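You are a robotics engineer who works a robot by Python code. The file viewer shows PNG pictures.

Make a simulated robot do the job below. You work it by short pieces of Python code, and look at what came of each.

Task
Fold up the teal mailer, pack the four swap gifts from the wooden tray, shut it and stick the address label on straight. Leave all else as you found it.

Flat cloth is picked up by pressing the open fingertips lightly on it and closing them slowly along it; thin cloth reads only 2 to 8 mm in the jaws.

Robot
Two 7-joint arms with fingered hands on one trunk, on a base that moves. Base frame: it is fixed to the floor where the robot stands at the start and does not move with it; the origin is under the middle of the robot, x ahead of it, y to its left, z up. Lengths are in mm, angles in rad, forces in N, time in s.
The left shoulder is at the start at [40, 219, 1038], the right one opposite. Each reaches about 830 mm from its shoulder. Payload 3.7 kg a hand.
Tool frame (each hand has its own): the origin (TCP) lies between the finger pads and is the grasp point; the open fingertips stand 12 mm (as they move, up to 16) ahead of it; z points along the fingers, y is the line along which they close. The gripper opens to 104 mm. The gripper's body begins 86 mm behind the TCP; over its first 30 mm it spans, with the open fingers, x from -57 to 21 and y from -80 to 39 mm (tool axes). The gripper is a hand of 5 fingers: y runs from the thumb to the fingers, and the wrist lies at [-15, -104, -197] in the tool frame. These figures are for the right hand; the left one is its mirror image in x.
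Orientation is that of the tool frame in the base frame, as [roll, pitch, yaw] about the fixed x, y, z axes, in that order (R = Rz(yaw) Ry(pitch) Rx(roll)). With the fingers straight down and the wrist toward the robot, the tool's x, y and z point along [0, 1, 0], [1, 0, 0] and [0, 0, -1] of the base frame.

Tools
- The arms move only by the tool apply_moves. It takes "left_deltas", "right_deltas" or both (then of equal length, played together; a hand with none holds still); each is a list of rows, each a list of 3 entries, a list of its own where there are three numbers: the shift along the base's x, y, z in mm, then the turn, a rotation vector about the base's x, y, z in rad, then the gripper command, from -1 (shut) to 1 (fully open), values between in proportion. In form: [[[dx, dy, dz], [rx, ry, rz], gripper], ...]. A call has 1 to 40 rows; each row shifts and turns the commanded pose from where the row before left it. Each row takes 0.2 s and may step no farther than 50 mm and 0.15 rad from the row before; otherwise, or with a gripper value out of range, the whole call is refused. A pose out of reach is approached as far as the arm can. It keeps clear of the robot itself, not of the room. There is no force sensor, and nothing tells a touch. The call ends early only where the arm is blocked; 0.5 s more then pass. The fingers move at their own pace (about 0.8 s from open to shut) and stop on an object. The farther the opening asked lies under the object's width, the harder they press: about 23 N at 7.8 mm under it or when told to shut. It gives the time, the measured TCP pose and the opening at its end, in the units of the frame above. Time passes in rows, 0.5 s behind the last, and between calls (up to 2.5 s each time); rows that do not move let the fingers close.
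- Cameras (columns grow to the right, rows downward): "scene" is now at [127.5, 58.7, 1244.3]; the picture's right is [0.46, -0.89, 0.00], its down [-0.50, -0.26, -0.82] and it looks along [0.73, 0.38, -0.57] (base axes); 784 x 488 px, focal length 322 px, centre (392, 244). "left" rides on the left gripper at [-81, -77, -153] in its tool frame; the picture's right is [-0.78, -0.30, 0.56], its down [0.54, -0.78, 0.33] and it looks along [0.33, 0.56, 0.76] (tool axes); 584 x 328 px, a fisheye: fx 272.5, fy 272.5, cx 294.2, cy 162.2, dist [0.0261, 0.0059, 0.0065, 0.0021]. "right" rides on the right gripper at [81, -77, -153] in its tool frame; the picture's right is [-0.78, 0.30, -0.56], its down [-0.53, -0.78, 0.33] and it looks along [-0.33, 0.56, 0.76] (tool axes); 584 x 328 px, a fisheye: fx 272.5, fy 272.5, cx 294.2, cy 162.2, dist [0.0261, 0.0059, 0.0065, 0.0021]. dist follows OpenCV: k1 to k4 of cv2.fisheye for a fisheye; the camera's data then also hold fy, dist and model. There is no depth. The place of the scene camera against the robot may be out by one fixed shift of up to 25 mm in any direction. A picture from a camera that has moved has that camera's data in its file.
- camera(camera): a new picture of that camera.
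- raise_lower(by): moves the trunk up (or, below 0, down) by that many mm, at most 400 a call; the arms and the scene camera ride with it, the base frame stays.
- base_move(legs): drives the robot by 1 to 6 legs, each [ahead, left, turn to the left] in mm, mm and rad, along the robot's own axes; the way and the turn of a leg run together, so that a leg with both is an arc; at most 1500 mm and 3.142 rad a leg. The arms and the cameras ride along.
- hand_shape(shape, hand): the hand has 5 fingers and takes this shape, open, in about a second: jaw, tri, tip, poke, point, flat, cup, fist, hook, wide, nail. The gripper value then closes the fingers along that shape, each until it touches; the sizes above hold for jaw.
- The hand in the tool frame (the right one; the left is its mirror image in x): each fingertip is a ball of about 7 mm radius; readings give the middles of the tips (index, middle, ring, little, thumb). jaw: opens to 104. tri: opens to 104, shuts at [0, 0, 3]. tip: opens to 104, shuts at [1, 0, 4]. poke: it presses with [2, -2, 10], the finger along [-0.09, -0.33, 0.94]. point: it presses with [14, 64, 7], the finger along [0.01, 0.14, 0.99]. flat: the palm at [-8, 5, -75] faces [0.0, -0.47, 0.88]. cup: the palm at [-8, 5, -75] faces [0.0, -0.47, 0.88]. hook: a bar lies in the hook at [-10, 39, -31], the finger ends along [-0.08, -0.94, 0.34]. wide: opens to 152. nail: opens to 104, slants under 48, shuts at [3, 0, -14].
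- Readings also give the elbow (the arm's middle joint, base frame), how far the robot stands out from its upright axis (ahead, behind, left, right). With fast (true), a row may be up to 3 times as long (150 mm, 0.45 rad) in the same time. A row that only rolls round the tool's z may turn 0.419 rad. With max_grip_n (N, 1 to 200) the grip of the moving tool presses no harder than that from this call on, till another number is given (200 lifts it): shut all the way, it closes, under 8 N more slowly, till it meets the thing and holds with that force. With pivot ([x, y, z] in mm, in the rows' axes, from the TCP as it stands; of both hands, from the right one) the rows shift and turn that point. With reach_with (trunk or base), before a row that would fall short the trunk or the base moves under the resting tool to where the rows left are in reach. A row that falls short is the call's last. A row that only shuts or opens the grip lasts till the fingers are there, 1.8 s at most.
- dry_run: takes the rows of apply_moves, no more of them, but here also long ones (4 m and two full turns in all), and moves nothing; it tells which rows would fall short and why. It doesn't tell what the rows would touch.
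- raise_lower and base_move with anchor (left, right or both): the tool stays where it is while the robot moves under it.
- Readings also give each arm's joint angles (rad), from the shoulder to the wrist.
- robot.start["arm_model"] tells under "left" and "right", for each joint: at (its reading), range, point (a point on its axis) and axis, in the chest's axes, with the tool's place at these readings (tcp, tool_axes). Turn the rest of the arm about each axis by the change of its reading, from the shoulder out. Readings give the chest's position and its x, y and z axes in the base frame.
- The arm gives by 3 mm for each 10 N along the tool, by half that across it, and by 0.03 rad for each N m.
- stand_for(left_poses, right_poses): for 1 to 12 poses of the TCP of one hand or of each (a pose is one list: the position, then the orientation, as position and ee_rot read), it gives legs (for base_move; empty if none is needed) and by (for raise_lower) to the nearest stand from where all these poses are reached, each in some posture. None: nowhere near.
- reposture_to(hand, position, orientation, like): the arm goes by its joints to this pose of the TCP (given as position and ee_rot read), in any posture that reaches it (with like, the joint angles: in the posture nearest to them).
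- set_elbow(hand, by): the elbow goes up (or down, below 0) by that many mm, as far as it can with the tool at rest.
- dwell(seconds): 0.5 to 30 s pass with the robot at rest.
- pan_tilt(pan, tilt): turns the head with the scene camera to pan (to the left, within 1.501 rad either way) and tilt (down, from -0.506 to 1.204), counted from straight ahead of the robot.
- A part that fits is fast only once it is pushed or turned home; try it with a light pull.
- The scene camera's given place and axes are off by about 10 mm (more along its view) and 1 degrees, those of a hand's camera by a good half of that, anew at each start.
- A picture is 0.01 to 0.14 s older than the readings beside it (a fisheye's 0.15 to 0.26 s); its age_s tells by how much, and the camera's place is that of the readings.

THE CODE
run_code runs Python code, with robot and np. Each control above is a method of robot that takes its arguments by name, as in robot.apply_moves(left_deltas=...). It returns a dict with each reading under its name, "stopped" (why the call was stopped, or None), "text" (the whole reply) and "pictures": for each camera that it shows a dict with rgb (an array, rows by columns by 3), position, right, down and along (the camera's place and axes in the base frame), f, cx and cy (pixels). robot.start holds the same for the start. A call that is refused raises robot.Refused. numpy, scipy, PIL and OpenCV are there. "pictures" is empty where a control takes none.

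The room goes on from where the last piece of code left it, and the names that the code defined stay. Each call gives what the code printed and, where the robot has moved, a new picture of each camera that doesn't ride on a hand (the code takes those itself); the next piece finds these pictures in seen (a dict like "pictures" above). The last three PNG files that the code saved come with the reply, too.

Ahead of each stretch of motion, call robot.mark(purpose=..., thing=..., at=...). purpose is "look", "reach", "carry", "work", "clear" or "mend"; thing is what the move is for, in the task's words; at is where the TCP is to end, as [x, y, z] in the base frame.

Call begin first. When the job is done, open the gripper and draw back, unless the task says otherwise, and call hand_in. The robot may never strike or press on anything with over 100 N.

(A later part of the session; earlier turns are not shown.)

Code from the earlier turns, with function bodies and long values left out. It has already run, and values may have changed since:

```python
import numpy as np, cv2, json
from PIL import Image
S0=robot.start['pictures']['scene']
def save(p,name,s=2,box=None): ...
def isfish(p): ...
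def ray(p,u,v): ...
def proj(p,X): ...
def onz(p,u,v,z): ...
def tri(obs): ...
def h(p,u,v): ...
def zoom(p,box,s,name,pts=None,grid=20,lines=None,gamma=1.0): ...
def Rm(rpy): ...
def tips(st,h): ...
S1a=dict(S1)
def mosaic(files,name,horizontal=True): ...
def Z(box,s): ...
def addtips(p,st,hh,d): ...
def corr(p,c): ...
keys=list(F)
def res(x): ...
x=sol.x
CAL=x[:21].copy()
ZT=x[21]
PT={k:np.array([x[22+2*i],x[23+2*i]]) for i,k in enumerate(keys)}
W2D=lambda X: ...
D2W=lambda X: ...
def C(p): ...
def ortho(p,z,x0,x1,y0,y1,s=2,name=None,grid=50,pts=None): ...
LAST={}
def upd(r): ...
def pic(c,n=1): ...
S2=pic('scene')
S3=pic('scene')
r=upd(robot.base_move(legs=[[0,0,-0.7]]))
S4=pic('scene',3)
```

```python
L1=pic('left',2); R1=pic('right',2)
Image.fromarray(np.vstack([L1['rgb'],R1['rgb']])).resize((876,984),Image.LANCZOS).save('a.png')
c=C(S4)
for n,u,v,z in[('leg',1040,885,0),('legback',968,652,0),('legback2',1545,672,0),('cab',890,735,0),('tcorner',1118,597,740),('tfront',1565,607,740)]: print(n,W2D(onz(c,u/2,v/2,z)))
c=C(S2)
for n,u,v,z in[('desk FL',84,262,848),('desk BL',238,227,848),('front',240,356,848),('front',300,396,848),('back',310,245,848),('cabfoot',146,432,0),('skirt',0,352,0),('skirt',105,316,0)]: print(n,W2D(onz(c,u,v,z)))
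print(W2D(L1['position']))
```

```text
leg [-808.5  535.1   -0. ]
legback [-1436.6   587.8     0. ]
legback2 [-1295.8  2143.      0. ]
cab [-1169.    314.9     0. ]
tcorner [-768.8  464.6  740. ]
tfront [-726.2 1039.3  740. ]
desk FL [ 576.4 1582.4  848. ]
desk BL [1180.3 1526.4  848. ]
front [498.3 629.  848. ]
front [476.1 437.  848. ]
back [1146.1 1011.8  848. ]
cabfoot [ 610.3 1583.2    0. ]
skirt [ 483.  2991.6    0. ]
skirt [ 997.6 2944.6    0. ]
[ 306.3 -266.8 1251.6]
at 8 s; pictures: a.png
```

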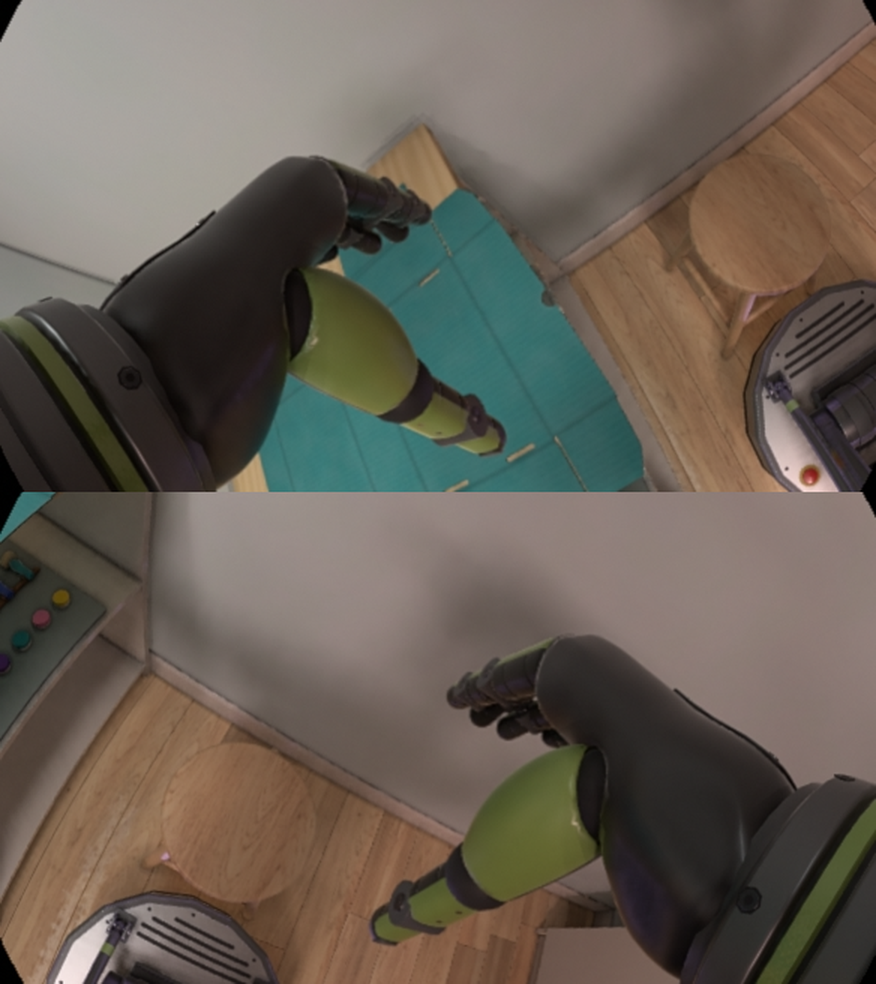

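```python
LIB=r'''
import numpy as np, cv2
from PIL import Image, ImageDraw
from scipy.spatial.transform import Rotation as Rot, RotationSpline, Slerp
from scipy.interpolate import PchipInterpolator
from scipy.optimize import least_squares
A=lambda *a: np.array(a if len(a)>1 else a[0],float)
unit=lambda v: np.asarray(v,float)/np.linalg.norm(v)
THE=0.926; RE=Rot.from_euler('z',THE).as_matrix()      # desk frame E
W2E=lambda X: np.asarray(X,float)@RE
E2W=lambda X: np.asarray(X,float)@RE.T
Rx=lambda d: Rot.from_euler('x',d,degrees=True).as_matrix()
Ry=lambda d: Rot.from_euler('y',d,degrees=True).as_matrix()
Rz=lambda d: Rot.from_euler('z',d,degrees=True).as_matrix()
DOWN=np.array([[0,1,0],[1,0,0],[0,0,-1.]])   # fingers down, wrist toward the robot (columns x,y,z)
def ori(yaw=0,fwd=0,roll=0):
    "fingers-down pose; roll about the ahead axis, then fingers tipped ahead by fwd, then yaw (deg)"
    return Rz(yaw)@Ry(-fwd)@Rx(roll)@DOWN
def pose(h,st=None):
    st=st or LAST
    return W2E(st[h+'_position']), RE.T@Rot.from_euler('xyz',st[h+'_ee_rot']).as_matrix()
def tipsE(h,st=None):
    st=st or LAST; p,R=pose(h,st); return p+np.array(st[h+'_fingertips'])@R.T
CMD={}; GR={'left':1.,'right':1.}
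def sync(*hs):
    for h in hs or('left','right'): CMD[h]=pose(h)
def ang(R1,R2): return np.linalg.norm(Rot.from_matrix(R1@R2.T).as_rotvec())
def path(h,wps,start=None,g0=None):
    "wps: (pos,R,grip,nrows); None keeps the value. Returns one pose per row, smooth through the waypoints"
    p,R=start or CMD[h]; g=GR[h] if g0 is None else g0
    T=[0];P=[p];Rs=[R];G=[g]
    for w in wps:
        P.append(P[-1] if w[0] is None else A(w[0])); Rs.append(Rs[-1] if w[1] is None else w[1]); G.append(G[-1] if w[2] is None else w[2]); T.append(T[-1]+w[3])
    t=np.arange(1,T[-1]+1)
    pp=PchipInterpolator(T,np.array(P))(t) if len(T)>2 else np.array([P[0]+(P[1]-P[0])*k/T[1] for k in t])
    rr=Slerp(T,Rot.from_matrix(np.array(Rs)))(t).as_matrix(); gg=np.interp(t,T,G)
    return [(pp[i],rr[i],float(gg[i])) for i in range(len(t))]
def rows(h,seq,start=None,check=True):
    p,R=start or CMD[h]; out=[]
    for q,Q,g in seq:
        d=E2W(q-p); w=E2W(Rot.from_matrix(Q@R.T).as_rotvec())
        if check: assert np.linalg.norm(d)<=50 and np.linalg.norm(w)<=.15,(h,len(out),np.linalg.norm(d),np.linalg.norm(w))
        out.append([d.tolist(),w.tolist(),float(np.clip(g,-1,1))]); p,R=q,Q
    return out
def pad(s,n): return s+[s[-1]]*(n-len(s))
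def status(hs=('left','right')):
    for h in hs:
        p,R=pose(h); e=p-CMD[h][0]; w=np.degrees(Rot.from_matrix(R@CMD[h][1].T).as_rotvec())
        print(h,'at',p.round(1),'err',e.round(1),'rot err',w.round(1),'w',LAST[h+'_gripper_width'],'elbow',W2E(LAST[h+'_elbow']).round(0),'q',np.round(LAST[h+'_joint angles'],2).tolist())
def go(left=None,right=None,quiet=False,**kw):
    S={h:s for h,s in(('left',left),('right',right)) if s}; n=max(len(s) for s in S.values()); S={h:pad(s,n) for h,s in S.items()}
    for h,s in S.items(): rows(h,s)
    for i in range(0,n,40):
        r=upd(robot.apply_moves(**{h+'_deltas':rows(h,s[i:i+40]) for h,s in S.items()},**kw))
        for h,s in S.items(): q=s[i:i+40][-1]; CMD[h]=(q[0],q[1]); GR[h]=q[2]
        if r['stopped']: print('STOPPED',r['stopped']); break
    known=set(LAST)
    ex=[l for l in r['text'].split('\n') if l.split(':')[0] not in known]
    if ex: print('>>',ex)
    if not quiet: status(list(S))
    return r
def dry(left=None,right=None):
    S={h:s for h,s in(('left',left),('right',right)) if s}; n=max(len(s) for s in S.values()); S={h:pad(s,n) for h,s in S.items()}
    k=-(-n//40); S={h:(s[k-1::k]+([s[-1]] if n%k else [])) for h,s in S.items()}
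    print(robot.dry_run(**{h+'_deltas':rows(h,s,check=False) for h,s in S.items()})['text'])
def mark(purpose,thing,atE): robot.mark(purpose=purpose,thing=thing,at=[round(float(v)) for v in E2W(atE)])
def gw(w): return float(np.clip(w/52-1,-1,1))
def baseE():
    x,y,t=LAST['robot x, y, heading']; return np.r_[W2E([x,y,0])[:2],np.degrees(t-THE)]
def chestE():
    return W2E(LAST['chest position']), RE.T@np.array(LAST['chest axes']).T
AM=robot.start['arm_model']
def fk(h,q,chest=None):
    m=AM[h]; R=np.eye(3); t=np.zeros(3); pts=[]; axs=[]
    for i in range(7):
        a=unit(m['axis'][i]); p=A(m['point'][i]); pts.append(R@p+t); axs.append(R@a)
        Ri=Rot.from_rotvec(a*(q[i]-m['at'][i])).as_matrix(); t=t+R@(p-Ri@p); R=R@Ri
    c,Q=chest or chestE()
    return c+Q@(R@A(m['tcp'])+t), Q@R@np.array(m['tool_axes']).T, c+np.array(pts)@Q.T, np.array(axs)@Q.T
def ik(h,p,R,q0,chest=None,it=60):
    lo,hi=np.array(AM[h]['range']).T; q=np.array(q0,float)
    for k in range(it):
        P,Q,pts,axs=fk(h,q,chest); e=np.r_[(p-P)/200,Rot.from_matrix(R@Q.T).as_rotvec()]
        if np.linalg.norm(e)<1e-3: break
        J=np.vstack([np.cross(axs,P-pts).T/200,axs.T]); m=np.minimum(q-lo,hi-q); w=np.clip(m/.4,.05,1)
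        dq=w*(J.T@np.linalg.solve((J*w)@J.T+1e-3*np.eye(6),e)); dq*=min(1,.3/np.abs(dq).max())
        q=np.clip(q+dq,lo+.02,hi-.02)
    return q,np.linalg.norm(e)
def track(h,seq,q0=None,chest=None,every=3):
    q=np.array(LAST[h+'_joint angles'] if q0 is None else q0); lo,hi=np.array(AM[h]['range']).T
    for i,(p,R,g) in enumerate(seq):
        q,e=ik(h,p,R,q,chest)
        if i%every==every-1 or i==len(seq)-1 or e>.01:
            pts=fk(h,q,chest)[2]; m=np.minimum(q-lo,hi-q)
            print(i,p.round(0),'elb',pts[3].round(0),'wr',pts[5].round(0),'q',np.round(q,2).tolist(),'margin %.2f j%d'%(m.min(),m.argmin()+1),'ERR %.2f'%e if e>.01 else '')
    return q
def CE(p):
    "calibrated camera in the desk frame"
    q=corr(p,CAL)
    for k in('position','right','down','along'): q[k]=W2E(q[k])
    return q
def ortho(p,z,x0,x1,y0,y1,s=2,name=None,grid=50,lines=None):
    p=CE(p)
    xs=x1-np.arange(int((x1-x0)*s))/s; ys=y1-np.arange(int((y1-y0)*s))/s
    Y,X=np.meshgrid(ys,xs); P=np.stack([X,Y,np.full_like(X,z)],-1).reshape(-1,3)
    uv=proj(p,P); uv[((P-p['position'])@p['along'])<0]=-10
    uv=uv.reshape(X.shape+(2,)).astype(np.float32)
    im=Image.fromarray(cv2.remap(p['rgb'],uv[...,0],uv[...,1],cv2.INTER_CUBIC)); d=ImageDraw.Draw(im)
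    if grid:
      for gx in range(-(-int(x0)//grid)*grid,int(x1)+1,grid):
        d.text((2,(x1-gx)*s-5),str(gx),fill=(255,0,0))
        for gy in range(-(-int(y0)//grid)*grid,int(y1)+1,grid):
            a,b=(y1-gy)*s,(x1-gx)*s; d.line([(a-3,b),(a+3,b)],fill=(255,0,0)); d.line([(a,b-3),(a,b+3)],fill=(255,0,0))
      for gy in range(-(-int(y0)//grid)*grid,int(y1)+1,grid): d.text(((y1-gy)*s-8,2),str(gy),fill=(255,0,0))
    for L in lines or []: d.line([((y1-q[1])*s,(x1-q[0])*s) for q in L],fill=(255,60,255))
    if name: im.save(name)
    return im
def hcat(ims,name,horizontal=True):
    W=sum(i.width for i in ims) if horizontal else max(i.width for i in ims); H=max(i.height for i in ims) if horizontal else sum(i.height for i in ims)
    o=Image.new('RGB',(W,H)); x=0
    for i in ims: o.paste(i,(x,0) if horizontal else (0,x)); x+=i.width if horizontal else i.height
    o.save(name)
'''
open('lib.py','w').write(LIB); exec(LIB); sync()
print(baseE(),chestE())
for hh in('left','right'):
    P,Q,pts,axs=fk(hh,LAST[hh+'_joint angles']); print(P,pose(hh)[0],ang(Q,pose(hh)[1]),np.linalg.norm(pts[3]-pts[1]),np.linalg.norm(pts[5]-pts[3]))
r=robot.dry_run(right_deltas=[[[50,0,-100],[0,0,0],1],[[600,0,0],[0,0,0],1]]); print(r)
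```

```text
[  0.   -2.  -92.6] (array([   2.4,    0.9, 1036.8]), array([[-0.,  1.,  0.],
       [-1., -0.,  0.],
       [ 0., -0.,  1.]]))
[ 404.2 -318.  1101.2] [ 405.3 -318.5 1099.7] 0.0037013175856428675 317.8703396826557 293.511623553176
[  -5.3 -358.4 1049.5] [  -3.4 -358.7 1049.9] 0.0035629467206483283 317.7987740490693 293.52561492248964
{'stopped': None, 'text': 'right hand would fall short: row 2 (row 2: joint 2 at its end (1 is at the shoulder); short by 375.0 mm and 0.0 rad; no clear posture reaches the last pose from here; it does with the base 318.0 mm ahead and 318.0 to the left; with reach_with the robot looks for a place from which the rows are in reach)\nright fingertips at the last pose, as now bent (base frame): [[983.0, -253.0, 947.0], [973.0, -266.0, 946.0], [962.0, -279.0, 950.0], [951.0, -290.0, 969.0], [889.0, -182.0, 948.0]]', 'right hand would fall short': 'row 2 (row 2: joint 2 at its end (1 is at the shoulder); short by 375.0 mm and 0.0 rad; no clear posture reaches the last pose from here; it does with the base 318.0 mm ahead and 318.0 to the left; with reach_with the robot looks for a place from which the rows are in reach)', 'right fingertips at the last pose, as now bent (base frame)': [[983.0, -253.0, 947.0], [973.0, -266.0, 946.0], [962.0, -279.0, 950.0], [951.0, -290.0, 969.0], [889.0, -182.0, 948.0]], 'pictures': {}}
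at 8 s; pictures: scene
```

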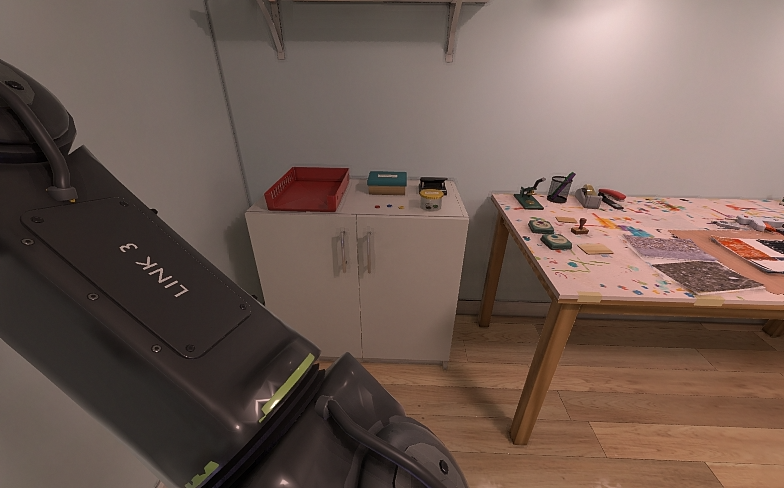

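```python
def chest(x,y,hd,z=1037): return A(x,y,z),Rz(hd)
rng=np.random.default_rng(0)
def sols(h,p,R,ch,n=25):
    lo,hi=np.array(AM[h]['range']).T; out=[]
    for i in range(n):
        q,e=ik(h,p,R,lo+(hi-lo)*rng.uniform(.15,.85,7),ch,80)
        if e<.01: out.append((np.minimum(q-lo,hi-q).min(),q,fk(h,q,ch)[2][3]))
    out.sort(key=lambda o:-o[0]); return out
def showsols(h,p,R,ch,k=4):
    for m,q,e in sols(h,p,R,ch)[:k]: print('  %.2f'%m,np.round(q,2).tolist(),e.round(0))
pg=A(425,-350,849)
for hd in(0,-30):
  for fwd in (90,75):
    print(hd,fwd); showsols('right',pg,ori(5,fwd),chest(0,0,hd))
ch=chest(0,0,0)
CMD['right']=(A(360,14,1050),DOWN)
s=path('right',[(A(360,-350,900),ori(5,80),1,14),(pg,ori(5,90),1,4)])
track('right',s,chest=ch,every=2); sync()
```

```text
0 90
  0.60 [-0.46, 0.89, -0.11, 1.92, 0.98, 0.98, -0.31] [ -33. -465.  847.]
  0.60 [-0.43, 0.43, 0.23, 1.92, 0.31, 0.68, 0.22] [ -62. -358.  769.]
  0.60 [-0.44, 0.98, -0.21, 1.92, 1.08, 1.07, -0.37] [ -19. -482.  865.]
  0.43 [-0.27, 0.03, 0.54, 1.92, -0.55, 0.74, 0.94] [ -26. -240.  727.]
0 75
  0.40 [-0.05, 1.49, -0.87, 2.12, 1.61, 1.28, -0.58] [  51. -536.  994.]
  0.40 [0.51, 1.5, -1.46, 2.12, 1.64, 1.32, -0.58] [  62. -536. 1002.]
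  0.40 [0.63, 1.5, -1.58, 2.12, -1.5, -1.33, 2.56] [  64. -536. 1003.]
  0.40 [-0.33, 0.07, 0.57, 2.12, 2.07, -0.52, -1.65] [ -45. -253.  733.]
-30 90
  0.92 [0.69, 0.73, -1.3, 1.59, 1.17, 1.0, -0.31] [ -32. -463.  848.]
  0.92 [0.53, 0.68, -1.06, 1.59, 0.99, 0.87, -0.22] [ -48. -442.  820.]
  0.91 [0.3, 0.51, -0.65, 1.59, 0.52, 0.68, 0.07] [ -62. -384.  770.]
  0.86 [0.26, 0.46, -0.57, 1.59, 0.4, 0.65, 0.16] [ -63. -370.  762.]
-30 75
  0.71 [1.02, 0.87, -1.66, 1.81, 1.61, 0.89, -0.53] [ -29. -503.  920.]
  0.71 [0.67, 0.84, -1.19, 1.81, 1.41, 0.64, -0.51] [ -61. -477.  864.]
  0.71 [0.6, 0.82, -1.1, 1.81, 1.36, 0.59, -0.5] [ -66. -470.  853.]
  0.71 [0.41, 0.72, -0.82, 1.81, 1.12, 0.41, -0.37] [ -78. -438.  814.]
1 [ 360.  -74. 1031.] elb [ 249. -384. 1213.] wr [ 219.  -92. 1204.] q [2.27, 0.6, -1.52, 2.34, -1.68, 1.62, -1.41] margin 0.18 j4 
3 [ 360. -152. 1011.] elb [ 196. -470. 1160.] wr [ 221. -178. 1178.] q [2.24, 0.96, -1.58, 2.49, -1.95, 1.58, -1.47] margin 0.02 j4 ERR 0.27
4 [ 360. -188. 1001.] elb [ 143. -513. 1110.] wr [ 235. -239. 1164.] q [2.2, 1.22, -1.63, 2.49, -2.13, 1.51, -1.59] margin 0.02 j4 ERR 0.54
5 [ 360. -220.  990.] elb [  57. -538. 1044.] wr [ 232. -318. 1127.] q [2.14, 1.57, -1.7, 2.49, -2.35, 1.34, -1.76] margin 0.02 j4 ERR 0.82
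6 [ 360. -249.  980.] elb [ -52. -521.  986.] wr [ 198. -390. 1066.] q [2.03, 1.97, -1.78, 2.49, -2.56, 1.05, -1.95] margin 0.02 j4 ERR 1.08
7 [ 360. -275.  969.] elb [-120. -485.  961.] wr [ 162. -418. 1008.] q [1.97, 2.22, -1.93, 2.49, -2.78, 0.76, -2.04] margin 0.02 j4 ERR 1.10
8 [ 360. -297.  958.] elb [-135. -450.  903.] wr [ 151. -411.  958.] q [2.17, 2.39, -2.21, 2.49, -2.84, 0.58, -2.26] margin 0.02 j4 ERR 0.88
9 [ 360. -316.  946.] elb [-140. -419.  866.] wr [ 146. -398.  929.] q [2.27, 2.51, -2.36, 2.49, -2.84, 0.39, -2.44] margin 0.02 j4 ERR 0.60
10 [ 360. -330.  935.] elb [-136. -409.  851.] wr [ 149. -388.  916.] q [2.32, 2.55, -2.44, 2.49, -2.84, 0.2, -2.55] margin 0.02 j2 ERR 0.27
11 [ 360. -341.  923.] elb [-133. -408.  848.] wr [ 153. -378.  907.] q [2.34, 2.55, -2.51, 2.49, -2.79, -0.01, -2.7] margin 0.02 j2 ERR 0.13
12 [ 360. -348.  912.] elb [-136. -408.  850.] wr [ 155. -391.  883.] q [2.32, 2.55, -2.55, 2.41, -2.54, -0.23, -2.98] margin 0.02 j2 ERR 0.15
13 [ 360. -350.  900.] elb [-132. -408.  846.] wr [ 161. -410.  868.] q [2.34, 2.55, -2.55, 2.32, -2.59, -0.42, -2.98] margin 0.02 j2 ERR 0.28
14 [ 366. -350.  888.] elb [-123. -408.  839.] wr [ 169. -422.  862.] q [2.39, 2.55, -2.55, 2.26, -2.64, -0.49, -2.98] margin 0.02 j2 ERR 0.41
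15 [ 383. -350.  875.] elb [-106. -408.  826.] wr [ 184. -437.  860.] q [2.47, 2.55, -2.55, 2.2, -2.69, -0.55, -2.98] margin 0.02 j2 ERR 0.58
16 [ 404. -350.  862.] elb [ -86. -408.  813.] wr [ 200. -452.  859.] q [2.56, 2.55, -2.55, 2.12, -2.74, -0.6, -2.98] margin 0.02 j2 ERR 0.76
17 [ 425. -350.  849.] elb [ -66. -408.  803.] wr [ 216. -468.  858.] q [2.65, 2.55, -2.55, 2.05, -2.79, -0.65, -2.98] margin 0.02 j2 ERR 0.94
at 8 s; pictures: none, as the robot has not moved
```

```python
mark('reach','teal mailer',A(319,-168,1050))
r=upd(robot.base_move(legs=[[0,0,np.radians(62.6)]])); print(r['stopped'],baseE())
upd(robot.pan_tilt(pan=-0.1,tilt=0.7)); sync(); status()
S5=pic('scene',2); L2=pic('left',2); R2=pic('right',2)
hcat([ortho(S5,850,350,700,-700,-50,1.2),ortho(R2,850,350,700,-700,-50,1.2)],'a.png')
```

```text
None [  1.4   1.  -30.8]
left at [ 471.   209.8 1100.8] err [0. 0. 0.] rot err [0. 0. 0.] w 103.6 elbow [ 241.  461. 1124.] q [0.84, 1.92, -0.06, 1.97, 1.94, -1.56, 0.35]
right at [ 315.  -171.6 1049. ] err [0. 0. 0.] rot err [0. 0. 0.] w 103.5 elbow [  90. -397. 1233.] q [2.26, 0.3, -1.48, 1.98, -1.5, 1.65, -1.47]
at 13 s; pictures: scene, a.png
```

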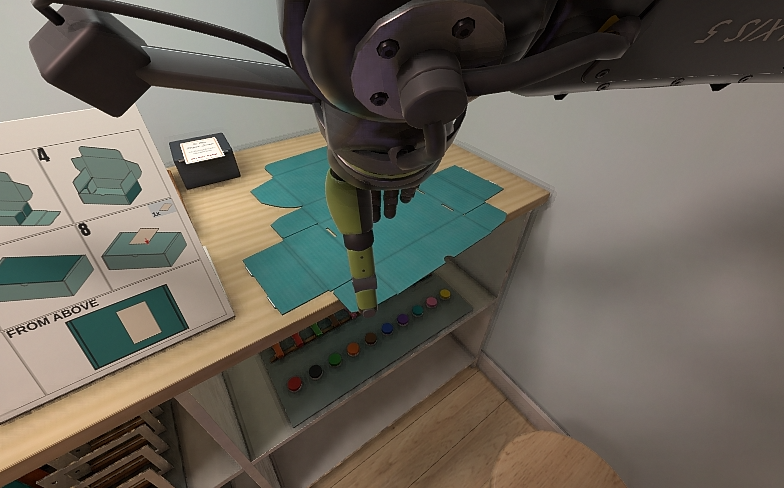

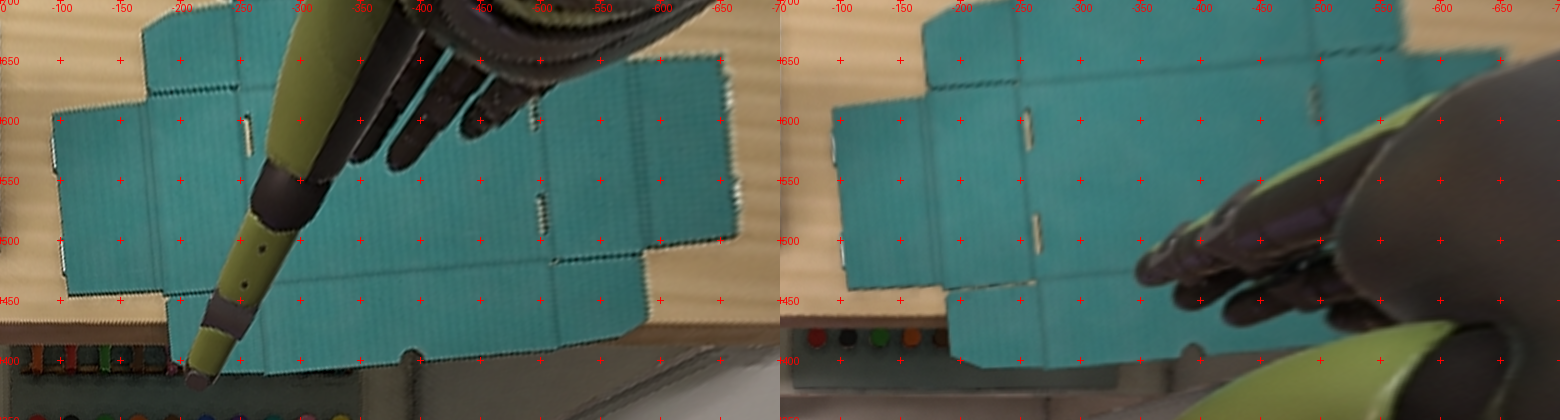

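```python
def patch(p,c,z,half=14,s=2,cal=None):
    q=corr(p,CAL if cal is None else cal)
    g=np.arange(-half*s,half*s+1)/s; Y,X=np.meshgrid(g,g)
    P=np.stack([c[0]+X,c[1]+Y,np.full_like(X,z)],-1).reshape(-1,3)
    uv=proj(q,P).reshape(X.shape+(2,)).astype(np.float32)
    H,W=p['rgb'].shape[:2]
    if uv[...,0].min()<1 or uv[...,1].min()<1 or uv[...,0].max()>W-2 or uv[...,1].max()>H-2: return None
    im=cv2.remap(p['rgb'],uv[...,0],uv[...,1],cv2.INTER_CUBIC).astype(np.float32)
    f=(im[...,0]-im[...,1])/(im.sum(-1)+20)
    return cv2.GaussianBlur(f,(0,0),1.5)
def match(p,ref,c,z):
    T=patch(ref,c,z,22); I=patch(p,c,z,32)
    if T is None or I is None: return None
    m=cv2.matchTemplate(I,T,cv2.TM_CCOEFF_NORMED); i,j=np.unravel_index(m.argmax(),m.shape)
    if m.max()<.88 or min(i,j)==0 or max(i,j)==m.shape[0]-1: return None
    di=.5*(m[i-1,j]-m[i+1,j])/(m[i-1,j]-2*m[i,j]+m[i+1,j]); dj=.5*(m[i,j-1]-m[i,j+1])/(m[i,j-1]-2*m[i,j]+m[i,j+1])
    d=(np.array([i+di,j+dj])-20)/2
    return proj(C(p),[c[0]+d[0],c[1]+d[1],z]),d,m.max()
S1a.update(cam='scene',heading=-0.004)
obs2=[]
for nm,p,stn in[('S5',S5,2),('R2',R2,2),('L2',L2,2),('L1',L1,1),('S2',S2,0)]:
    s=nm+': '
    for k in 'ABCDEFGKMNOPQR':
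        m=match(p,S0,PT[k],ZT)
        if m: obs2.append((k,p,m[0],stn)); s+='%s %s; '%(k,W2E([*m[1],0])[:2].round(1))
    print(s)
def stshift(q,d):
    q=dict(q); Rr=Rot.from_euler('z',d[2]).as_matrix()
    q['position']=Rr@q['position']+[d[0],d[1],0]
    for k in('right','down','along'): q[k]=Rr@q[k]
    return q
def res2(x,mode):
    c=x[:21]; zt=x[21]; P={k:np.array([x[22+2*i],x[23+2*i],zt]) for i,k in enumerate(keys)}; d=x[-6:].reshape(2,3)
    o=[res(x[:-6]),(d/[3,3,.01]).ravel()]; Cc={}
    for k,p,uv,stn in obs2:
        if id(p) not in Cc:
            q=corr(p if mode else dict(p,heading=0),c); Cc[id(p)]=stshift(q,d[stn-1]) if stn else q
        o.append((proj(Cc[id(p)],P[k])-uv)/.4)
    return np.concatenate(o)
for mode in(0,1):
    so=least_squares(res2,np.r_[x,np.zeros(6)],args=(mode,),x_scale='jac',loss='soft_l1'); print(mode,so.cost,np.round(so.x[:22],3).tolist(),np.round(so.x[-6:],4).tolist())
```

```text
S5: A [-3.7 -0.3]; B [-4.  -0.3]; F [-4.3 -0.2]; G [-4.2  0.1]; K [-3.5 -0.7]; N [-3.8 -0.4]; O [-3.6 -0.8]; Q [-4.   0.5]; 
R2: A [ 0.4 -0.2]; B [1.4 0. ]; C [ 1.3 -0.3]; D [ 1.4 -0.2]; E [ 2.6 -1. ]; M [ 0.3 -0.5]; N [ 0.4 -0.6]; Q [ 0.8 -3.3]; R [0.2 1.3]; 
L2: B [ 1.9 -0.3]; N [-0.2 -1.7]; 
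L1: F [-1.4 -0.5]; 
S2: K [ 2.7 -1.8]; 
0 35.176063964717855 [-0.018, 0.0, -0.015, -10.18, -8.874, 10.127, -8.821, 8.396, 10.294, -0.005, 0.005, -0.001, 0.283, 4.548, 3.575, -0.008, 0.008, -0.015, -0.552, 5.494, 6.825, 850.555] [-0.4739, 0.1398, 0.0018, -0.1588, -0.4715, 0.0003]
1 49.49644585921432 [-0.018, -0.004, -0.016, -10.869, -10.416, 9.432, -7.621, 5.745, 8.934, -0.009, 0.004, -0.003, 0.503, 3.825, 3.268, -0.007, 0.007, -0.016, -0.125, 5.703, 7.974, 848.899] [0.0392, 0.0737, 0.0005, 0.3374, -0.6406, 0.0023]
at 13 s; pictures: none, as the robot has not moved
```

```python
_corr=corr
def corr(p,c): return _corr(dict(p,heading=0),c)
so=least_squares(res2,np.r_[x,np.zeros(6)],args=(0,),x_scale='jac',loss='soft_l1'); x=so.x[:-6]
CAL=x[:21].copy(); ZT=x[21]; PT={k:np.array([x[22+2*i],x[23+2*i]]) for i,k in enumerate(keys)}
np.save('cal.npy',CAL)
PE={k:W2E([*v,0])[:2] for k,v in PT.items()}; print(ZT,PE)
fc=(PE['I']+PE['J'])/2; print('front edge centre',fc)
ortho(R2,849,370,480,-560,-150,3.5,'a.png',grid=20)
pg=A(424,fc[1]-20,852)
pre=pg+A(-62,-5,4)
s=path('right',[(A(372,-300,990),ori(-12,35),1,7),(pre+A(0,0,0),ori(0,84),1,8)])
dry(right=s); track('right',s,every=2)
showsols('right',pre,ori(0,84),chestE())
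```

```text
850.5494710546883 {'A': array([609. , -93.1]), 'B': array([ 459.1, -106. ]), 'C': array([ 590.7, -256.5]), 'D': array([ 504.8, -264.1]), 'E': array([ 612.4, -494.9]), 'F': array([ 525. , -501.9]), 'G': array([ 506.1, -662.8]), 'H': array([ 402.8, -191.8]), 'I': array([ 392.1, -270.3]), 'J': array([ 413.6, -515. ]), 'K': array([ 825.9, -174.6]), 'M': array([ 856.7, -533.4]), 'N': array([ 678.1, -167.9]), 'O': array([ 863. , -240.2]), 'P': array([ 883.6, -459.9]), 'Q': array([ 704.9, -250.3]), 'R': array([ 724.8, -479. ])}
front edge centre [ 402.8 -392.7]
right hand would fall short: row 9 (row 9: joint 5 at its end (1 is at the shoulder); short by 18.0 mm and 0.105 rad; another posture of the arm reaches the last pose; with reach_with the robot looks for a place from which the rows are in reach)
right fingertips at the last pose, as now bent (base frame): [[553.0, 50.0, 914.0], [567.0, 40.0, 915.0], [578.0, 27.0, 916.0], [579.0, 3.0, 916.0], [550.0, 36.0, 798.0]]
1 [ 339. -211. 1037.] elb [  71. -428. 1214.] wr [ 208. -169. 1213.] q [2.2, 0.43, -1.54, 2.11, -1.74, 1.54, -1.52] margin 0.41 j4 
3 [ 359. -248. 1021.] elb [  48. -461. 1185.] wr [ 197. -209. 1170.] q [2.13, 0.57, -1.62, 2.23, -2.04, 1.41, -1.55] margin 0.28 j4 
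5 [ 370. -283. 1001.] elb [  18. -492. 1146.] wr [ 183. -251. 1119.] q [2.03, 0.72, -1.72, 2.34, -2.4, 1.26, -1.56] margin 0.18 j4 
7 [ 372. -316.  978.] elb [ -22. -520. 1076.] wr [ 164. -293. 1058.] q [1.77, 0.91, -1.7, 2.41, -2.84, 1.13, -1.58] margin 0.02 j5 
8 [ 372. -332.  964.] elb [  17. -342.  765.] wr [ 156. -314. 1022.] q [0.44, 0.23, -0.24, 2.41, -2.84, 1.26, -2.92] margin 0.02 j5 ERR 0.03
9 [ 371. -347.  949.] elb [ -32. -345.  754.] wr [ 151. -334.  983.] q [0.3, 0.31, -0.2, 2.38, -2.81, 0.97, -2.94] margin 0.05 j5 
11 [ 370. -377.  915.] elb [-110. -359.  759.] wr [ 146. -374.  901.] q [0.1, 0.49, -0.2, 2.21, -2.74, 0.35, -2.95] margin 0.05 j7 
13 [ 365. -405.  877.] elb [-139. -380.  777.] wr [ 150. -414.  816.] q [0.06, 0.62, -0.3, 1.94, -2.69, -0.25, -2.95] margin 0.05 j7 
14 [ 362. -418.  856.] elb [-135. -390.  783.] wr [ 155. -433.  773.] q [0.09, 0.65, -0.39, 1.77, -2.69, -0.53, -2.93] margin 0.07 j7 
  0.74 [0.22, 0.82, -0.65, 1.77, 0.85, 0.66, -0.08] [-135. -434.  820.]
  0.74 [0.69, 1.01, -1.34, 1.77, 1.3, 0.99, -0.32] [-103. -493.  898.]
  0.74 [0.26, 0.84, -0.71, 1.77, 0.92, 0.69, -0.13] [-133. -441.  828.]
  0.74 [0.1, 0.67, -0.41, 1.77, 0.5, 0.54, 0.17] [-136. -395.  787.]
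at 13 s; pictures: scene, a.png
```

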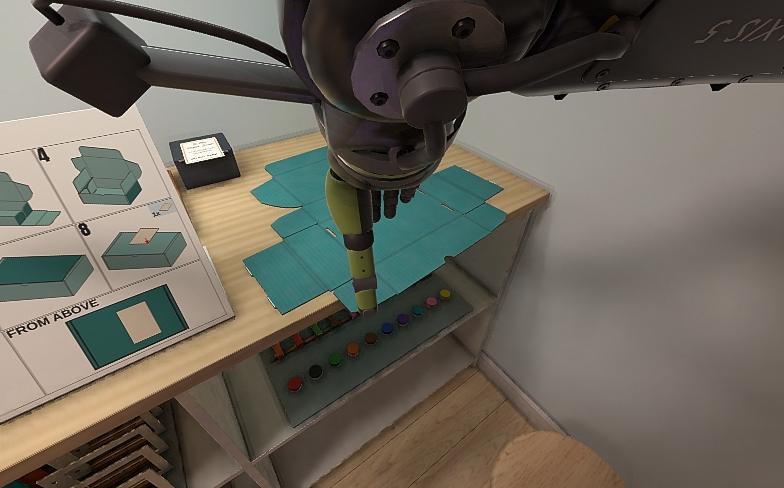

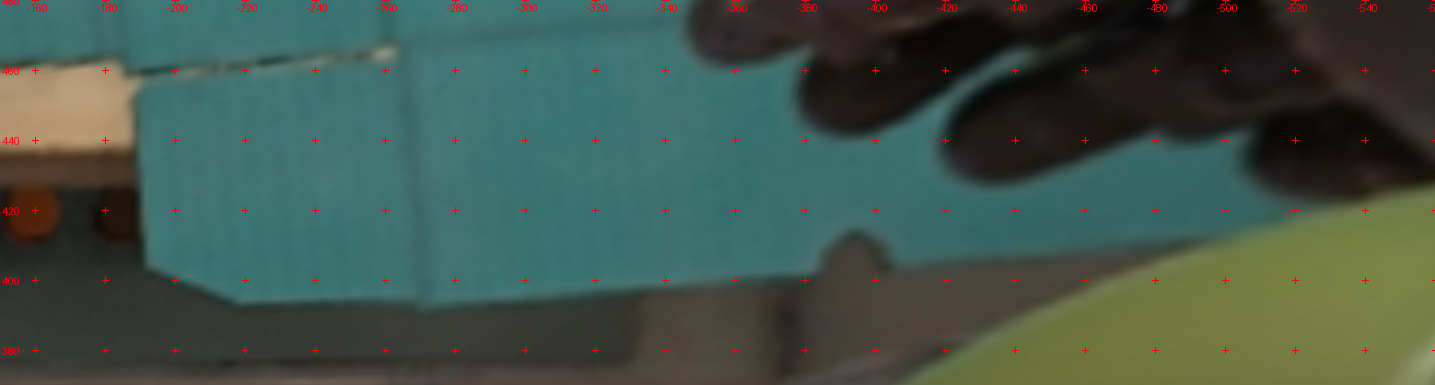

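```python
def jointsweep(h,q1,n=10):
    q0=A(LAST[h+'_joint angles'])
    for t in np.linspace(0,1,n+1):
        P,Q,pts,_=fk(h,q0+(q1-q0)*t); sx=1 if h=='right' else -1
        print('%.1f'%t,P.round(0),'fing',(P+Q@A(0,65,10)).round(0),'thumb',(P+Q@A(0,-65,10)).round(0),'cam',(P+Q@A(81*sx,-77,-153)).round(0),'elb',pts[3].round(0))
pre=A(345,-418,862); Rpre=ori(0,84)
q1,e=ik('right',pre,Rpre,[0.26,0.84,-0.71,1.77,0.92,0.69,-0.13]); print(np.round(q1,2).tolist(),e)
jointsweep('right',q1)
ch=chest(0,0,0)
for hh,sg in(('right',-1),('left',1)):
  for p,yaw,fwd in[(A(450,60*sg,900),0,0),(A(550,130*sg,900),-90*sg,0),(A(550,250*sg,870),-90*sg,45),(A(450,200*sg,850),0,80)]:
    print(hh,p,yaw,fwd); 
    so_=sols(hh,p,ori(yaw,fwd),ch,24)
    for br in(1,-1):
        for m,q,e in [o for o in so_ if o[1][5]*br>0][:2]: print('   %.2f'%m,np.round(q,2).tolist(),e.round(0))
```

```text
[0.21, 0.9, -0.68, 1.83, 0.94, 0.7, -0.14] 1.1138363091402338e-05
0.0 [ 315. -173. 1050.] fing [ 371. -206. 1040.] thumb [ 259. -140. 1040.] cam [ 290.  -64. 1203.] elb [  89. -396. 1234.]
0.1 [ 283. -131. 1011.] fing [ 330. -159.  974.] thumb [ 231.  -95. 1030.] cam [ 310.  -93. 1194.] elb [ 105. -427. 1181.]
0.2 [ 252.  -94. 1008.] fing [ 282. -109.  951.] thumb [ 215.  -66. 1053.] cam [ 334. -131. 1175.] elb [ 110. -451. 1123.]
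0.3 [ 235.  -75. 1031.] fing [243. -70. 966.] thumb [ 219.  -61. 1094.] cam [ 355. -175. 1139.] elb [ 105. -468. 1064.]
0.4 [ 238.  -79. 1066.] fing [ 225.  -54. 1007.] thumb [ 247.  -86. 1131.] cam [ 366. -217. 1087.] elb [  88. -479. 1008.]
0.5 [ 261. -110. 1094.] fing [ 231.  -67. 1054.] thumb [ 291. -137. 1146.] cam [ 364. -253. 1025.] elb [  62. -483.  956.]
0.6 [ 295. -163. 1101.] fing [ 258. -110. 1090.] thumb [ 339. -204. 1127.] cam [ 346. -280.  961.] elb [  27. -481.  912.]
0.7 [ 330. -229. 1079.] fing [ 297. -176. 1099.] thumb [ 377. -275. 1073.] cam [ 314. -298.  903.] elb [ -13. -475.  877.]
0.8 [ 356. -300. 1027.] fing [ 335. -257. 1073.] thumb [ 394. -339.  991.] cam [ 273. -310.  857.] elb [ -58. -467.  852.]
0.9 [ 362. -365.  951.] fing [ 360. -341. 1013.] thumb [ 384. -388.  894.] cam [ 229. -322.  824.] elb [-104. -456.  839.]
1.0 [ 345. -418.  862.] fing [ 362. -418.  926.] thumb [ 348. -418.  796.] cam [ 185. -337.  801.] elb [-149. -445.  837.]
right [450. -60. 900.] 0 0
   0.04 [1.26, 0.41, -1.02, 2.08, -2.34, 1.97, -1.89] [ 327. -332.  957.]
   0.02 [1.25, 0.4, -1.0, 2.08, -2.35, 1.98, -1.9] [ 327. -329.  952.]
   0.15 [1.4, 0.48, -1.17, 2.08, 0.91, -1.86, 1.36] [ 328. -350.  995.]
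   0.14 [2.53, 0.19, -2.43, 2.08, 1.47, -0.73, 1.79] [ 232. -269. 1286.]
right [ 550. -130.  900.] 90 0
   0.67 [1.64, 0.59, -1.49, 1.19, -1.03, 1.34, 2.14] [ 314. -381. 1058.]
   0.61 [1.56, 0.58, -1.35, 1.19, -1.13, 1.4, 2.18] [ 316. -379. 1039.]
   0.39 [1.34, 0.49, -0.9, 1.19, 1.69, -1.62, -0.9] [ 323. -356.  985.]
   0.28 [1.27, 0.42, -0.72, 1.19, 1.54, -1.72, -0.9] [ 326. -339.  963.]
right [ 550. -250.  870.] 90 45
   0.39 [1.56, 0.73, -2.09, 0.7, 0.25, 1.61, 1.22] [ 289. -419. 1025.]
   0.33 [1.16, 0.7, -0.91, 0.7, -0.64, 1.68, 1.55] [ 276. -414.  946.]
   0.31 [1.13, 0.69, -0.83, 0.7, 2.45, -1.69, -1.57] [ 276. -411.  941.]
   0.24 [1.06, 0.62, -0.51, 0.7, 2.19, -1.77, -1.5] [ 279. -396.  923.]
right [ 450. -200.  850.] 0 80
   0.35 [0.63, 1.0, -1.54, 2.16, 1.73, 1.48, -1.17] [ 152. -476.  884.]
   0.35 [-0.32, 0.32, -0.23, 2.16, 1.07, 0.44, -0.97] [ -35. -316.  743.]
   0.35 [-0.11, 0.72, -0.61, 2.16, -1.67, -0.89, 1.95] [  29. -421.  790.]
   0.03 [-0.32, -0.37, 0.22, 2.16, 2.03, -0.47, -2.18] [ -35. -111.  749.]
left [450.  60. 900.] 0 0
   0.04 [1.25, 0.42, -1.01, 2.09, -2.34, 1.97, -1.9] [325. 331. 955.]
   0.16 [1.41, 0.49, -1.18, 2.09, 0.92, -1.84, 1.36] [326. 351. 998.]
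   0.04 [1.25, 0.42, -1.01, 2.09, 0.8, -1.97, 1.25] [325. 331. 956.]
left [550. 130. 900.] -90 0
   0.72 [1.71, 0.6, -1.62, 1.19, -0.93, 1.29, 2.1] [ 311.  380. 1075.]
   0.64 [1.6, 0.59, -1.42, 1.19, -1.07, 1.37, 2.15] [ 314.  379. 1050.]
   0.41 [1.36, 0.51, -0.93, 1.19, 1.72, -1.6, -0.91] [321. 357. 990.]
   0.35 [1.31, 0.47, -0.83, 1.19, 1.64, -1.66, -0.91] [323. 349. 977.]
left [550. 250. 870.] -90 45
   0.39 [1.37, 0.76, -1.54, 0.68, -0.16, 1.62, 1.38] [279. 421. 989.]
   0.36 [1.26, 0.74, -1.23, 0.68, -0.38, 1.64, 1.46] [277. 418. 969.]
   0.31 [1.16, 0.7, -0.9, 0.68, 2.5, -1.69, -1.6] [277. 409. 948.]
   0.25 [1.08, 0.64, -0.6, 0.68, 2.26, -1.76, -1.53] [279. 397. 930.]
left [450. 200. 850.] 0 80
   0.35 [0.75, 1.0, -1.68, 2.16, 1.77, 1.55, -1.15] [167. 474. 900.]
   0.35 [-0.35, 0.14, -0.1, 2.16, 0.63, 0.29, -0.58] [-49. 260. 736.]
   0.35 [0.89, 0.99, -1.85, 2.16, -1.34, -1.63, 2.01] [185. 471. 914.]
   0.02 [-0.31, -0.38, 0.24, 2.16, 2.01, -0.49, -2.15] [-32. 104. 750.]
at 13 s; pictures: none, as the robot has not moved
```

```python
def repost(h,p,R,like):
    r=upd(robot.reposture_to(hand=h,position=E2W(p).tolist(),orientation=Rot.from_matrix(RE@R).as_euler('xyz').tolist(),like=[float(v) for v in like]))
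    CMD[h]=(A(p),R); print(r['stopped']); status([h]); return r
pre=A(338,-418,860); Rpre=ori(3,86)
q1,e=ik('right',pre,Rpre,[0.21,0.9,-0.68,1.83,0.94,0.7,-0.14])
mark('reach','teal mailer (front wall)',A(424,-413,852))
repost('right',pre,Rpre,q1)
S6=pic('scene',2); R3=pic('right',2)
save(R3,'a.png',2)
```

```text
Traceback (most recent call last):
  File "code20", line 8, in <module>
    repost('right',pre,Rpre,q1)
    ~~~~~~^^^^^^^^^^^^^^^^^^^^^
  File "code20", line 3, in repost
    r=upd(robot.reposture_to(hand=h,position=E2W(p).tolist(),orientation=Rot.from_matrix(RE@R).as_euler('xyz').tolist(),like=[float(v) for v in like]))
          ~~~~~~~~~~~~~~~~~~^^^^^^^^^^^^^^^^^^^^^^^^^^^^^^^^^^^^^^^^^^^^^^^^^^^^^^^^^^^^^^^^^^^^^^^^^^^^^^^^^^^^^^^^^^^^^^^^^^^^^^^^^^^^^^^^^^^^^^^^^^
Refused: it found no way there; nothing moved
at 13 s; pictures: scene
```

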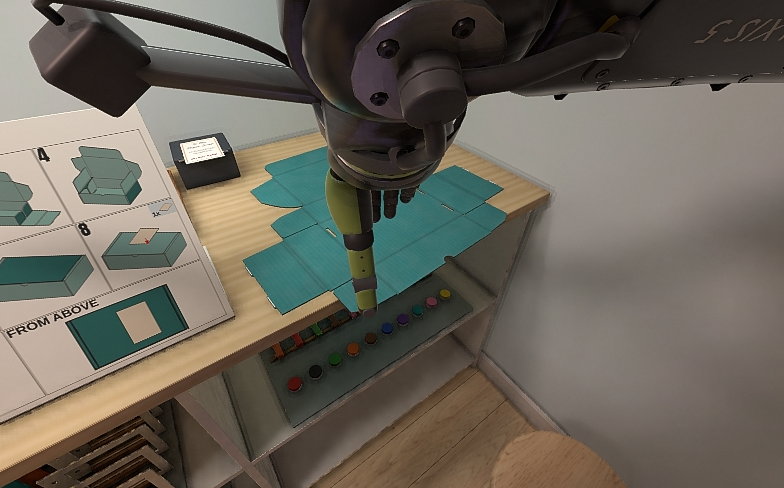

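```python
def jpath(h,q1,p1,R1,n,wr_via=None,g=None,q0=None,start=None):
    "orientation from the joint-linear path, wrist on a straight (or bent) line"
    q0=A(LAST[h+'_joint angles'] if q0 is None else q0); p0,R0=start or CMD[h]; sx=1 if h=='right' else -1; wv=A(-15*sx,-104,-197)
    w0=p0+R0@wv; w1=p1+R1@wv; ts=np.linspace(0,1,200)
    Rs=[fk(h,q0+(q1-q0)*t)[1] for t in ts]
    e0=Rot.from_matrix(R0@Rs[0].T).as_rotvec(); e1=Rot.from_matrix(R1@Rs[-1].T).as_rotvec()
    Rs=[Rot.from_rotvec(e0*(1-t)+e1*t).as_matrix()@R for t,R in zip(ts,Rs)]
    cum=np.r_[0,np.cumsum([ang(a,b) for a,b in zip(Rs[1:],Rs[:-1])])]; out=[]
    sl=Slerp(ts,Rot.from_matrix(np.array(Rs)))
    for k in range(1,n+1):
        t=min(1,np.interp(cum[-1]*k/n,cum,ts)); R=sl(t).as_matrix()
        w=w0+(w1-w0)*t+(0 if wr_via is None else 4*t*(1-t)*A(wr_via))
        out.append((w-R@wv,R,GR[h] if g is None else g))
    print('turn',cum[-1]); return out
s=jpath('right',q1,pre,Rpre,34,wr_via=(20,-40,30))
dry(right=s); track('right',s,every=3)
print(np.array([p for p,_,_ in s])[::2])
```

```text
turn 4.947600140615825
every row is in reach
right fingertips at the last pose, as now bent (base frame): [[537.0, 29.0, 919.0], [552.0, 20.0, 920.0], [564.0, 7.0, 920.0], [566.0, -17.0, 919.0], [537.0, 18.0, 802.0]]
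2 [ 265. -143.  998.] elb [  90. -435. 1186.] wr [ 218. -172. 1214.] q [2.08, 0.41, -1.43, 2.07, -1.28, 1.54, -1.28] margin 0.44 j4 
5 [ 217. -113.  978.] elb [  80. -466. 1138.] wr [ 215. -209. 1180.] q [1.92, 0.52, -1.4, 2.15, -1.07, 1.4, -1.14] margin 0.36 j4 
8 [180. -90. 986.] elb [  60. -490. 1093.] wr [ 212. -244. 1145.] q [1.76, 0.63, -1.37, 2.21, -0.85, 1.27, -1.05] margin 0.30 j4 
11 [ 159.  -81. 1011.] elb [  34. -506. 1052.] wr [ 208. -277. 1108.] q [1.61, 0.74, -1.34, 2.24, -0.61, 1.16, -0.99] margin 0.27 j4 
14 [ 157.  -89. 1042.] elb [   3. -516. 1016.] wr [ 202. -307. 1069.] q [1.45, 0.84, -1.32, 2.26, -0.35, 1.09, -0.95] margin 0.26 j4 
17 [ 173. -116. 1069.] elb [ -29. -519.  988.] wr [ 195. -335. 1028.] q [1.3, 0.93, -1.3, 2.25, -0.08, 1.05, -0.92] margin 0.27 j4 
20 [ 204. -158. 1080.] elb [ -59. -519.  968.] wr [ 187. -360.  985.] q [1.16, 1.0, -1.29, 2.22, 0.2, 1.05, -0.87] margin 0.30 j4 
23 [ 241. -213. 1071.] elb [ -84. -516.  955.] wr [ 178. -383.  940.] q [1.04, 1.06, -1.3, 2.16, 0.46, 1.07, -0.8] margin 0.35 j4 
26 [ 280. -275. 1036.] elb [-101. -512.  944.] wr [ 167. -404.  892.] q [0.93, 1.09, -1.33, 2.08, 0.71, 1.09, -0.68] margin 0.44 j4 
29 [ 313. -339.  975.] elb [-111. -507.  933.] wr [ 154. -422.  842.] q [0.84, 1.1, -1.37, 1.97, 0.95, 1.1, -0.51] margin 0.54 j4 
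32 [ 334. -399.  892.] elb [-115. -501.  919.] wr [ 140. -439.  788.] q [0.76, 1.08, -1.41, 1.84, 1.17, 1.09, -0.31] margin 0.68 j4 
33 [ 338. -418.  860.] elb [-115. -499.  913.] wr [ 135. -444.  770.] q [0.73, 1.07, -1.42, 1.78, 1.24, 1.08, -0.23] margin 0.73 j4 
[[ 299.  -163.1 1028.2]
 [ 265.4 -143.4  997.6]
 [ 232.5 -123.   981.4]
 [ 203.1 -104.6  978.2]
 [ 179.7  -90.4  985.9]
 [ 163.7  -82.5 1001.4]
 [ 156.1  -82.  1021.3]
 [ 157.2  -89.5 1042.3]
 [ 166.2 -105.1 1061.1]
 [ 182.2 -128.4 1074.5]
 [ 203.5 -158.4 1080.3]
 [ 228.4 -193.8 1076.4]
 [ 254.6 -233.3 1061.8]
 [ 280.2 -275.2 1035.7]
 [ 303.1 -317.9  998.2]
 [ 321.6 -359.8  950. ]
 [ 334.2 -399.4  892.1]]
at 13 s; pictures: scene
```

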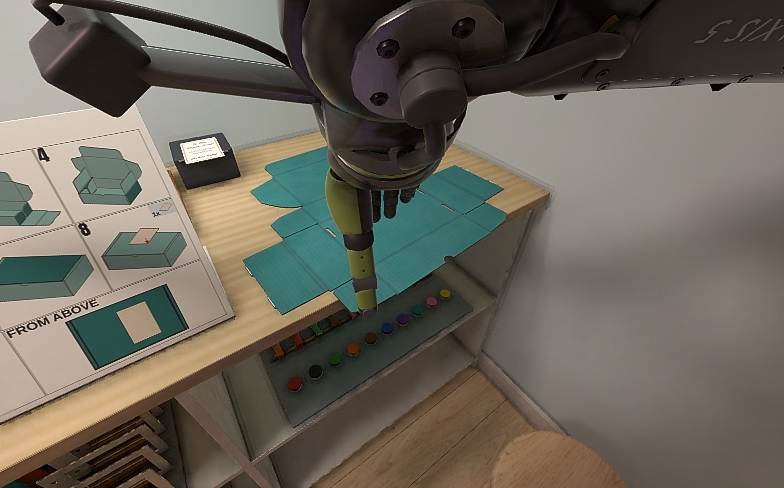

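```python
s=jpath('right',q1,pre,Rpre,35,wr_via=(75,-75,20))
t=robot.dry_run(right_deltas=rows('right',s))['text']; print(t)
P=np.array([[p+R@A(0,y,10) for y in(-68,70)]+[p+R@A(81,-77,-153)] for p,R,_ in s]); print(P[-8:].round(0).tolist()); print(np.hypot(P[...,0],P[...,1]).min())
if t.startswith('every row'):
    mark('reach','teal mailer (front wall)',A(424,-413,852))
    go(right=s)
    S6=pic('scene',2); R3=pic('right',2); save(R3,'a.png',2)
```

```text
turn 4.947600140615825
every row is in reach
right fingertips at the last pose, as now bent (base frame): [[537.0, 29.0, 919.0], [552.0, 20.0, 920.0], [563.0, 7.0, 920.0], [565.0, -17.0, 919.0], [537.0, 18.0, 802.0]]
[[[362.0, -343.0, 991.0], [292.0, -256.0, 1071.0], [240.0, -330.0, 855.0]], [[365.0, -358.0, 966.0], [305.0, -279.0, 1062.0], [231.0, -331.0, 846.0]], [[367.0, -371.0, 940.0], [317.0, -302.0, 1048.0], [221.0, -333.0, 837.0]], [[366.0, -384.0, 912.0], [328.0, -326.0, 1031.0], [212.0, -335.0, 828.0]], [[363.0, -394.0, 883.0], [337.0, -349.0, 1011.0], [202.0, -337.0, 820.0]], [[359.0, -404.0, 853.0], [344.0, -373.0, 987.0], [193.0, -339.0, 811.0]], [[352.0, -411.0, 823.0], [350.0, -395.0, 960.0], [185.0, -342.0, 803.0]], [[343.0, -418.0, 791.0], [353.0, -417.0, 929.0], [176.0, -345.0, 794.0]]]
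208.79347381104697
right at [ 338.5 -416.5  861.8] err [0.5 1.5 1.8] rot err [-0.2 -0.  -0.2] w 103.7 elbow [-116. -501.  915.] q [0.76, 1.07, -1.46, 1.79, 1.25, 1.09, -0.24]
at 21 s; pictures: scene, a.png
```

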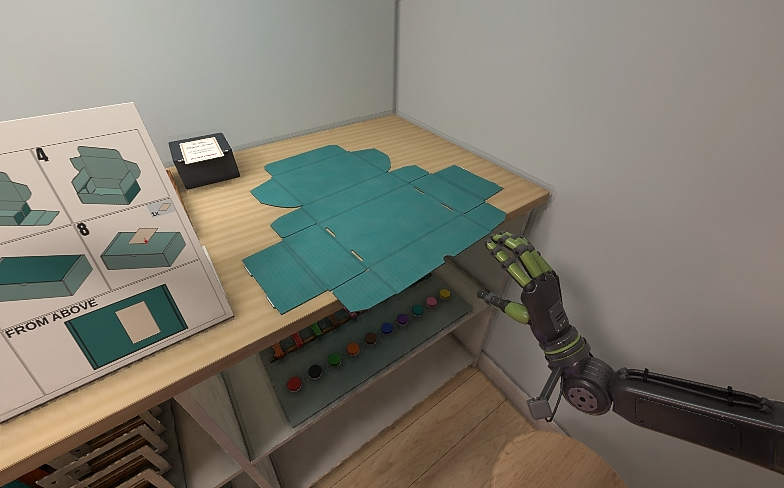

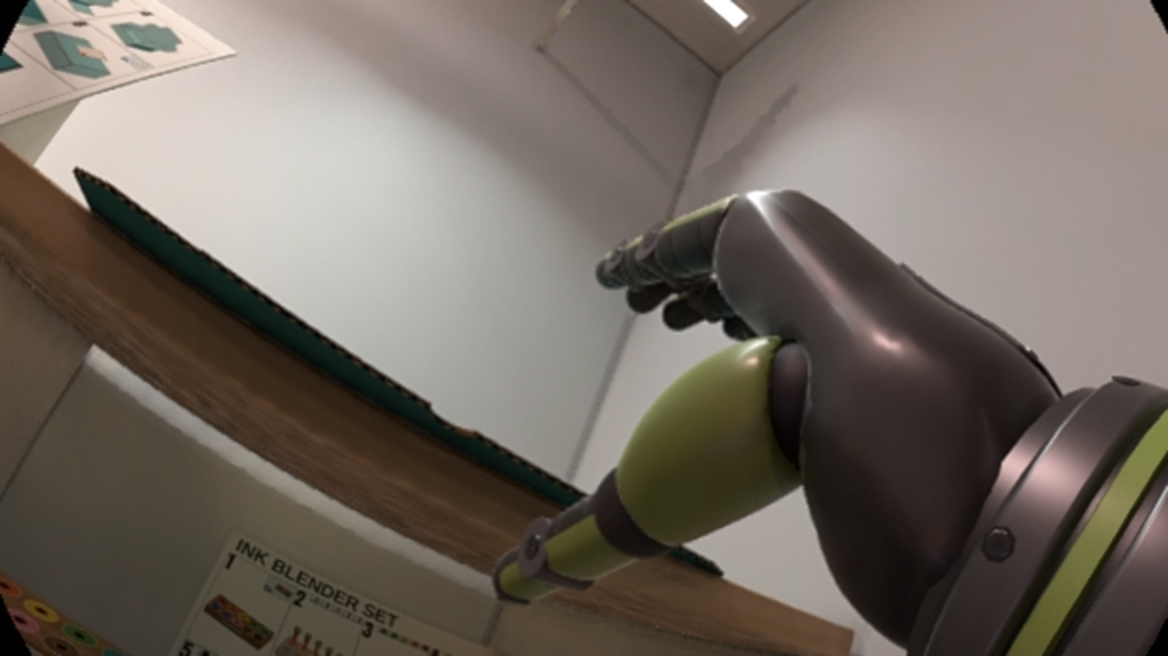

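```python
c=CE(R3)
def line3(a,b,n=12): return np.linspace(A(a),A(b),n)
H3=[*PE['H'],ZT]; I3=[*PE['I'],ZT]; J3=[*PE['J'],ZT]
zoom(R3,(20,70,380,300),4,'a.png',pts=proj(c,[H3,I3,J3,[*fc,ZT]]),lines=[proj(c,line3([436,-150,848.5],[436,-700,848.5]))],gamma=.6)
print(proj(c,[H3,I3,J3]), proj(c,A(I3)+[0,0,1])-proj(c,I3))
```

```text
[[ 34.8  84.2]
 [ 98.8 127.5]
 [328.3 269.9]] [ 0.8 -1. ]
at 21 s; pictures: a.png
```

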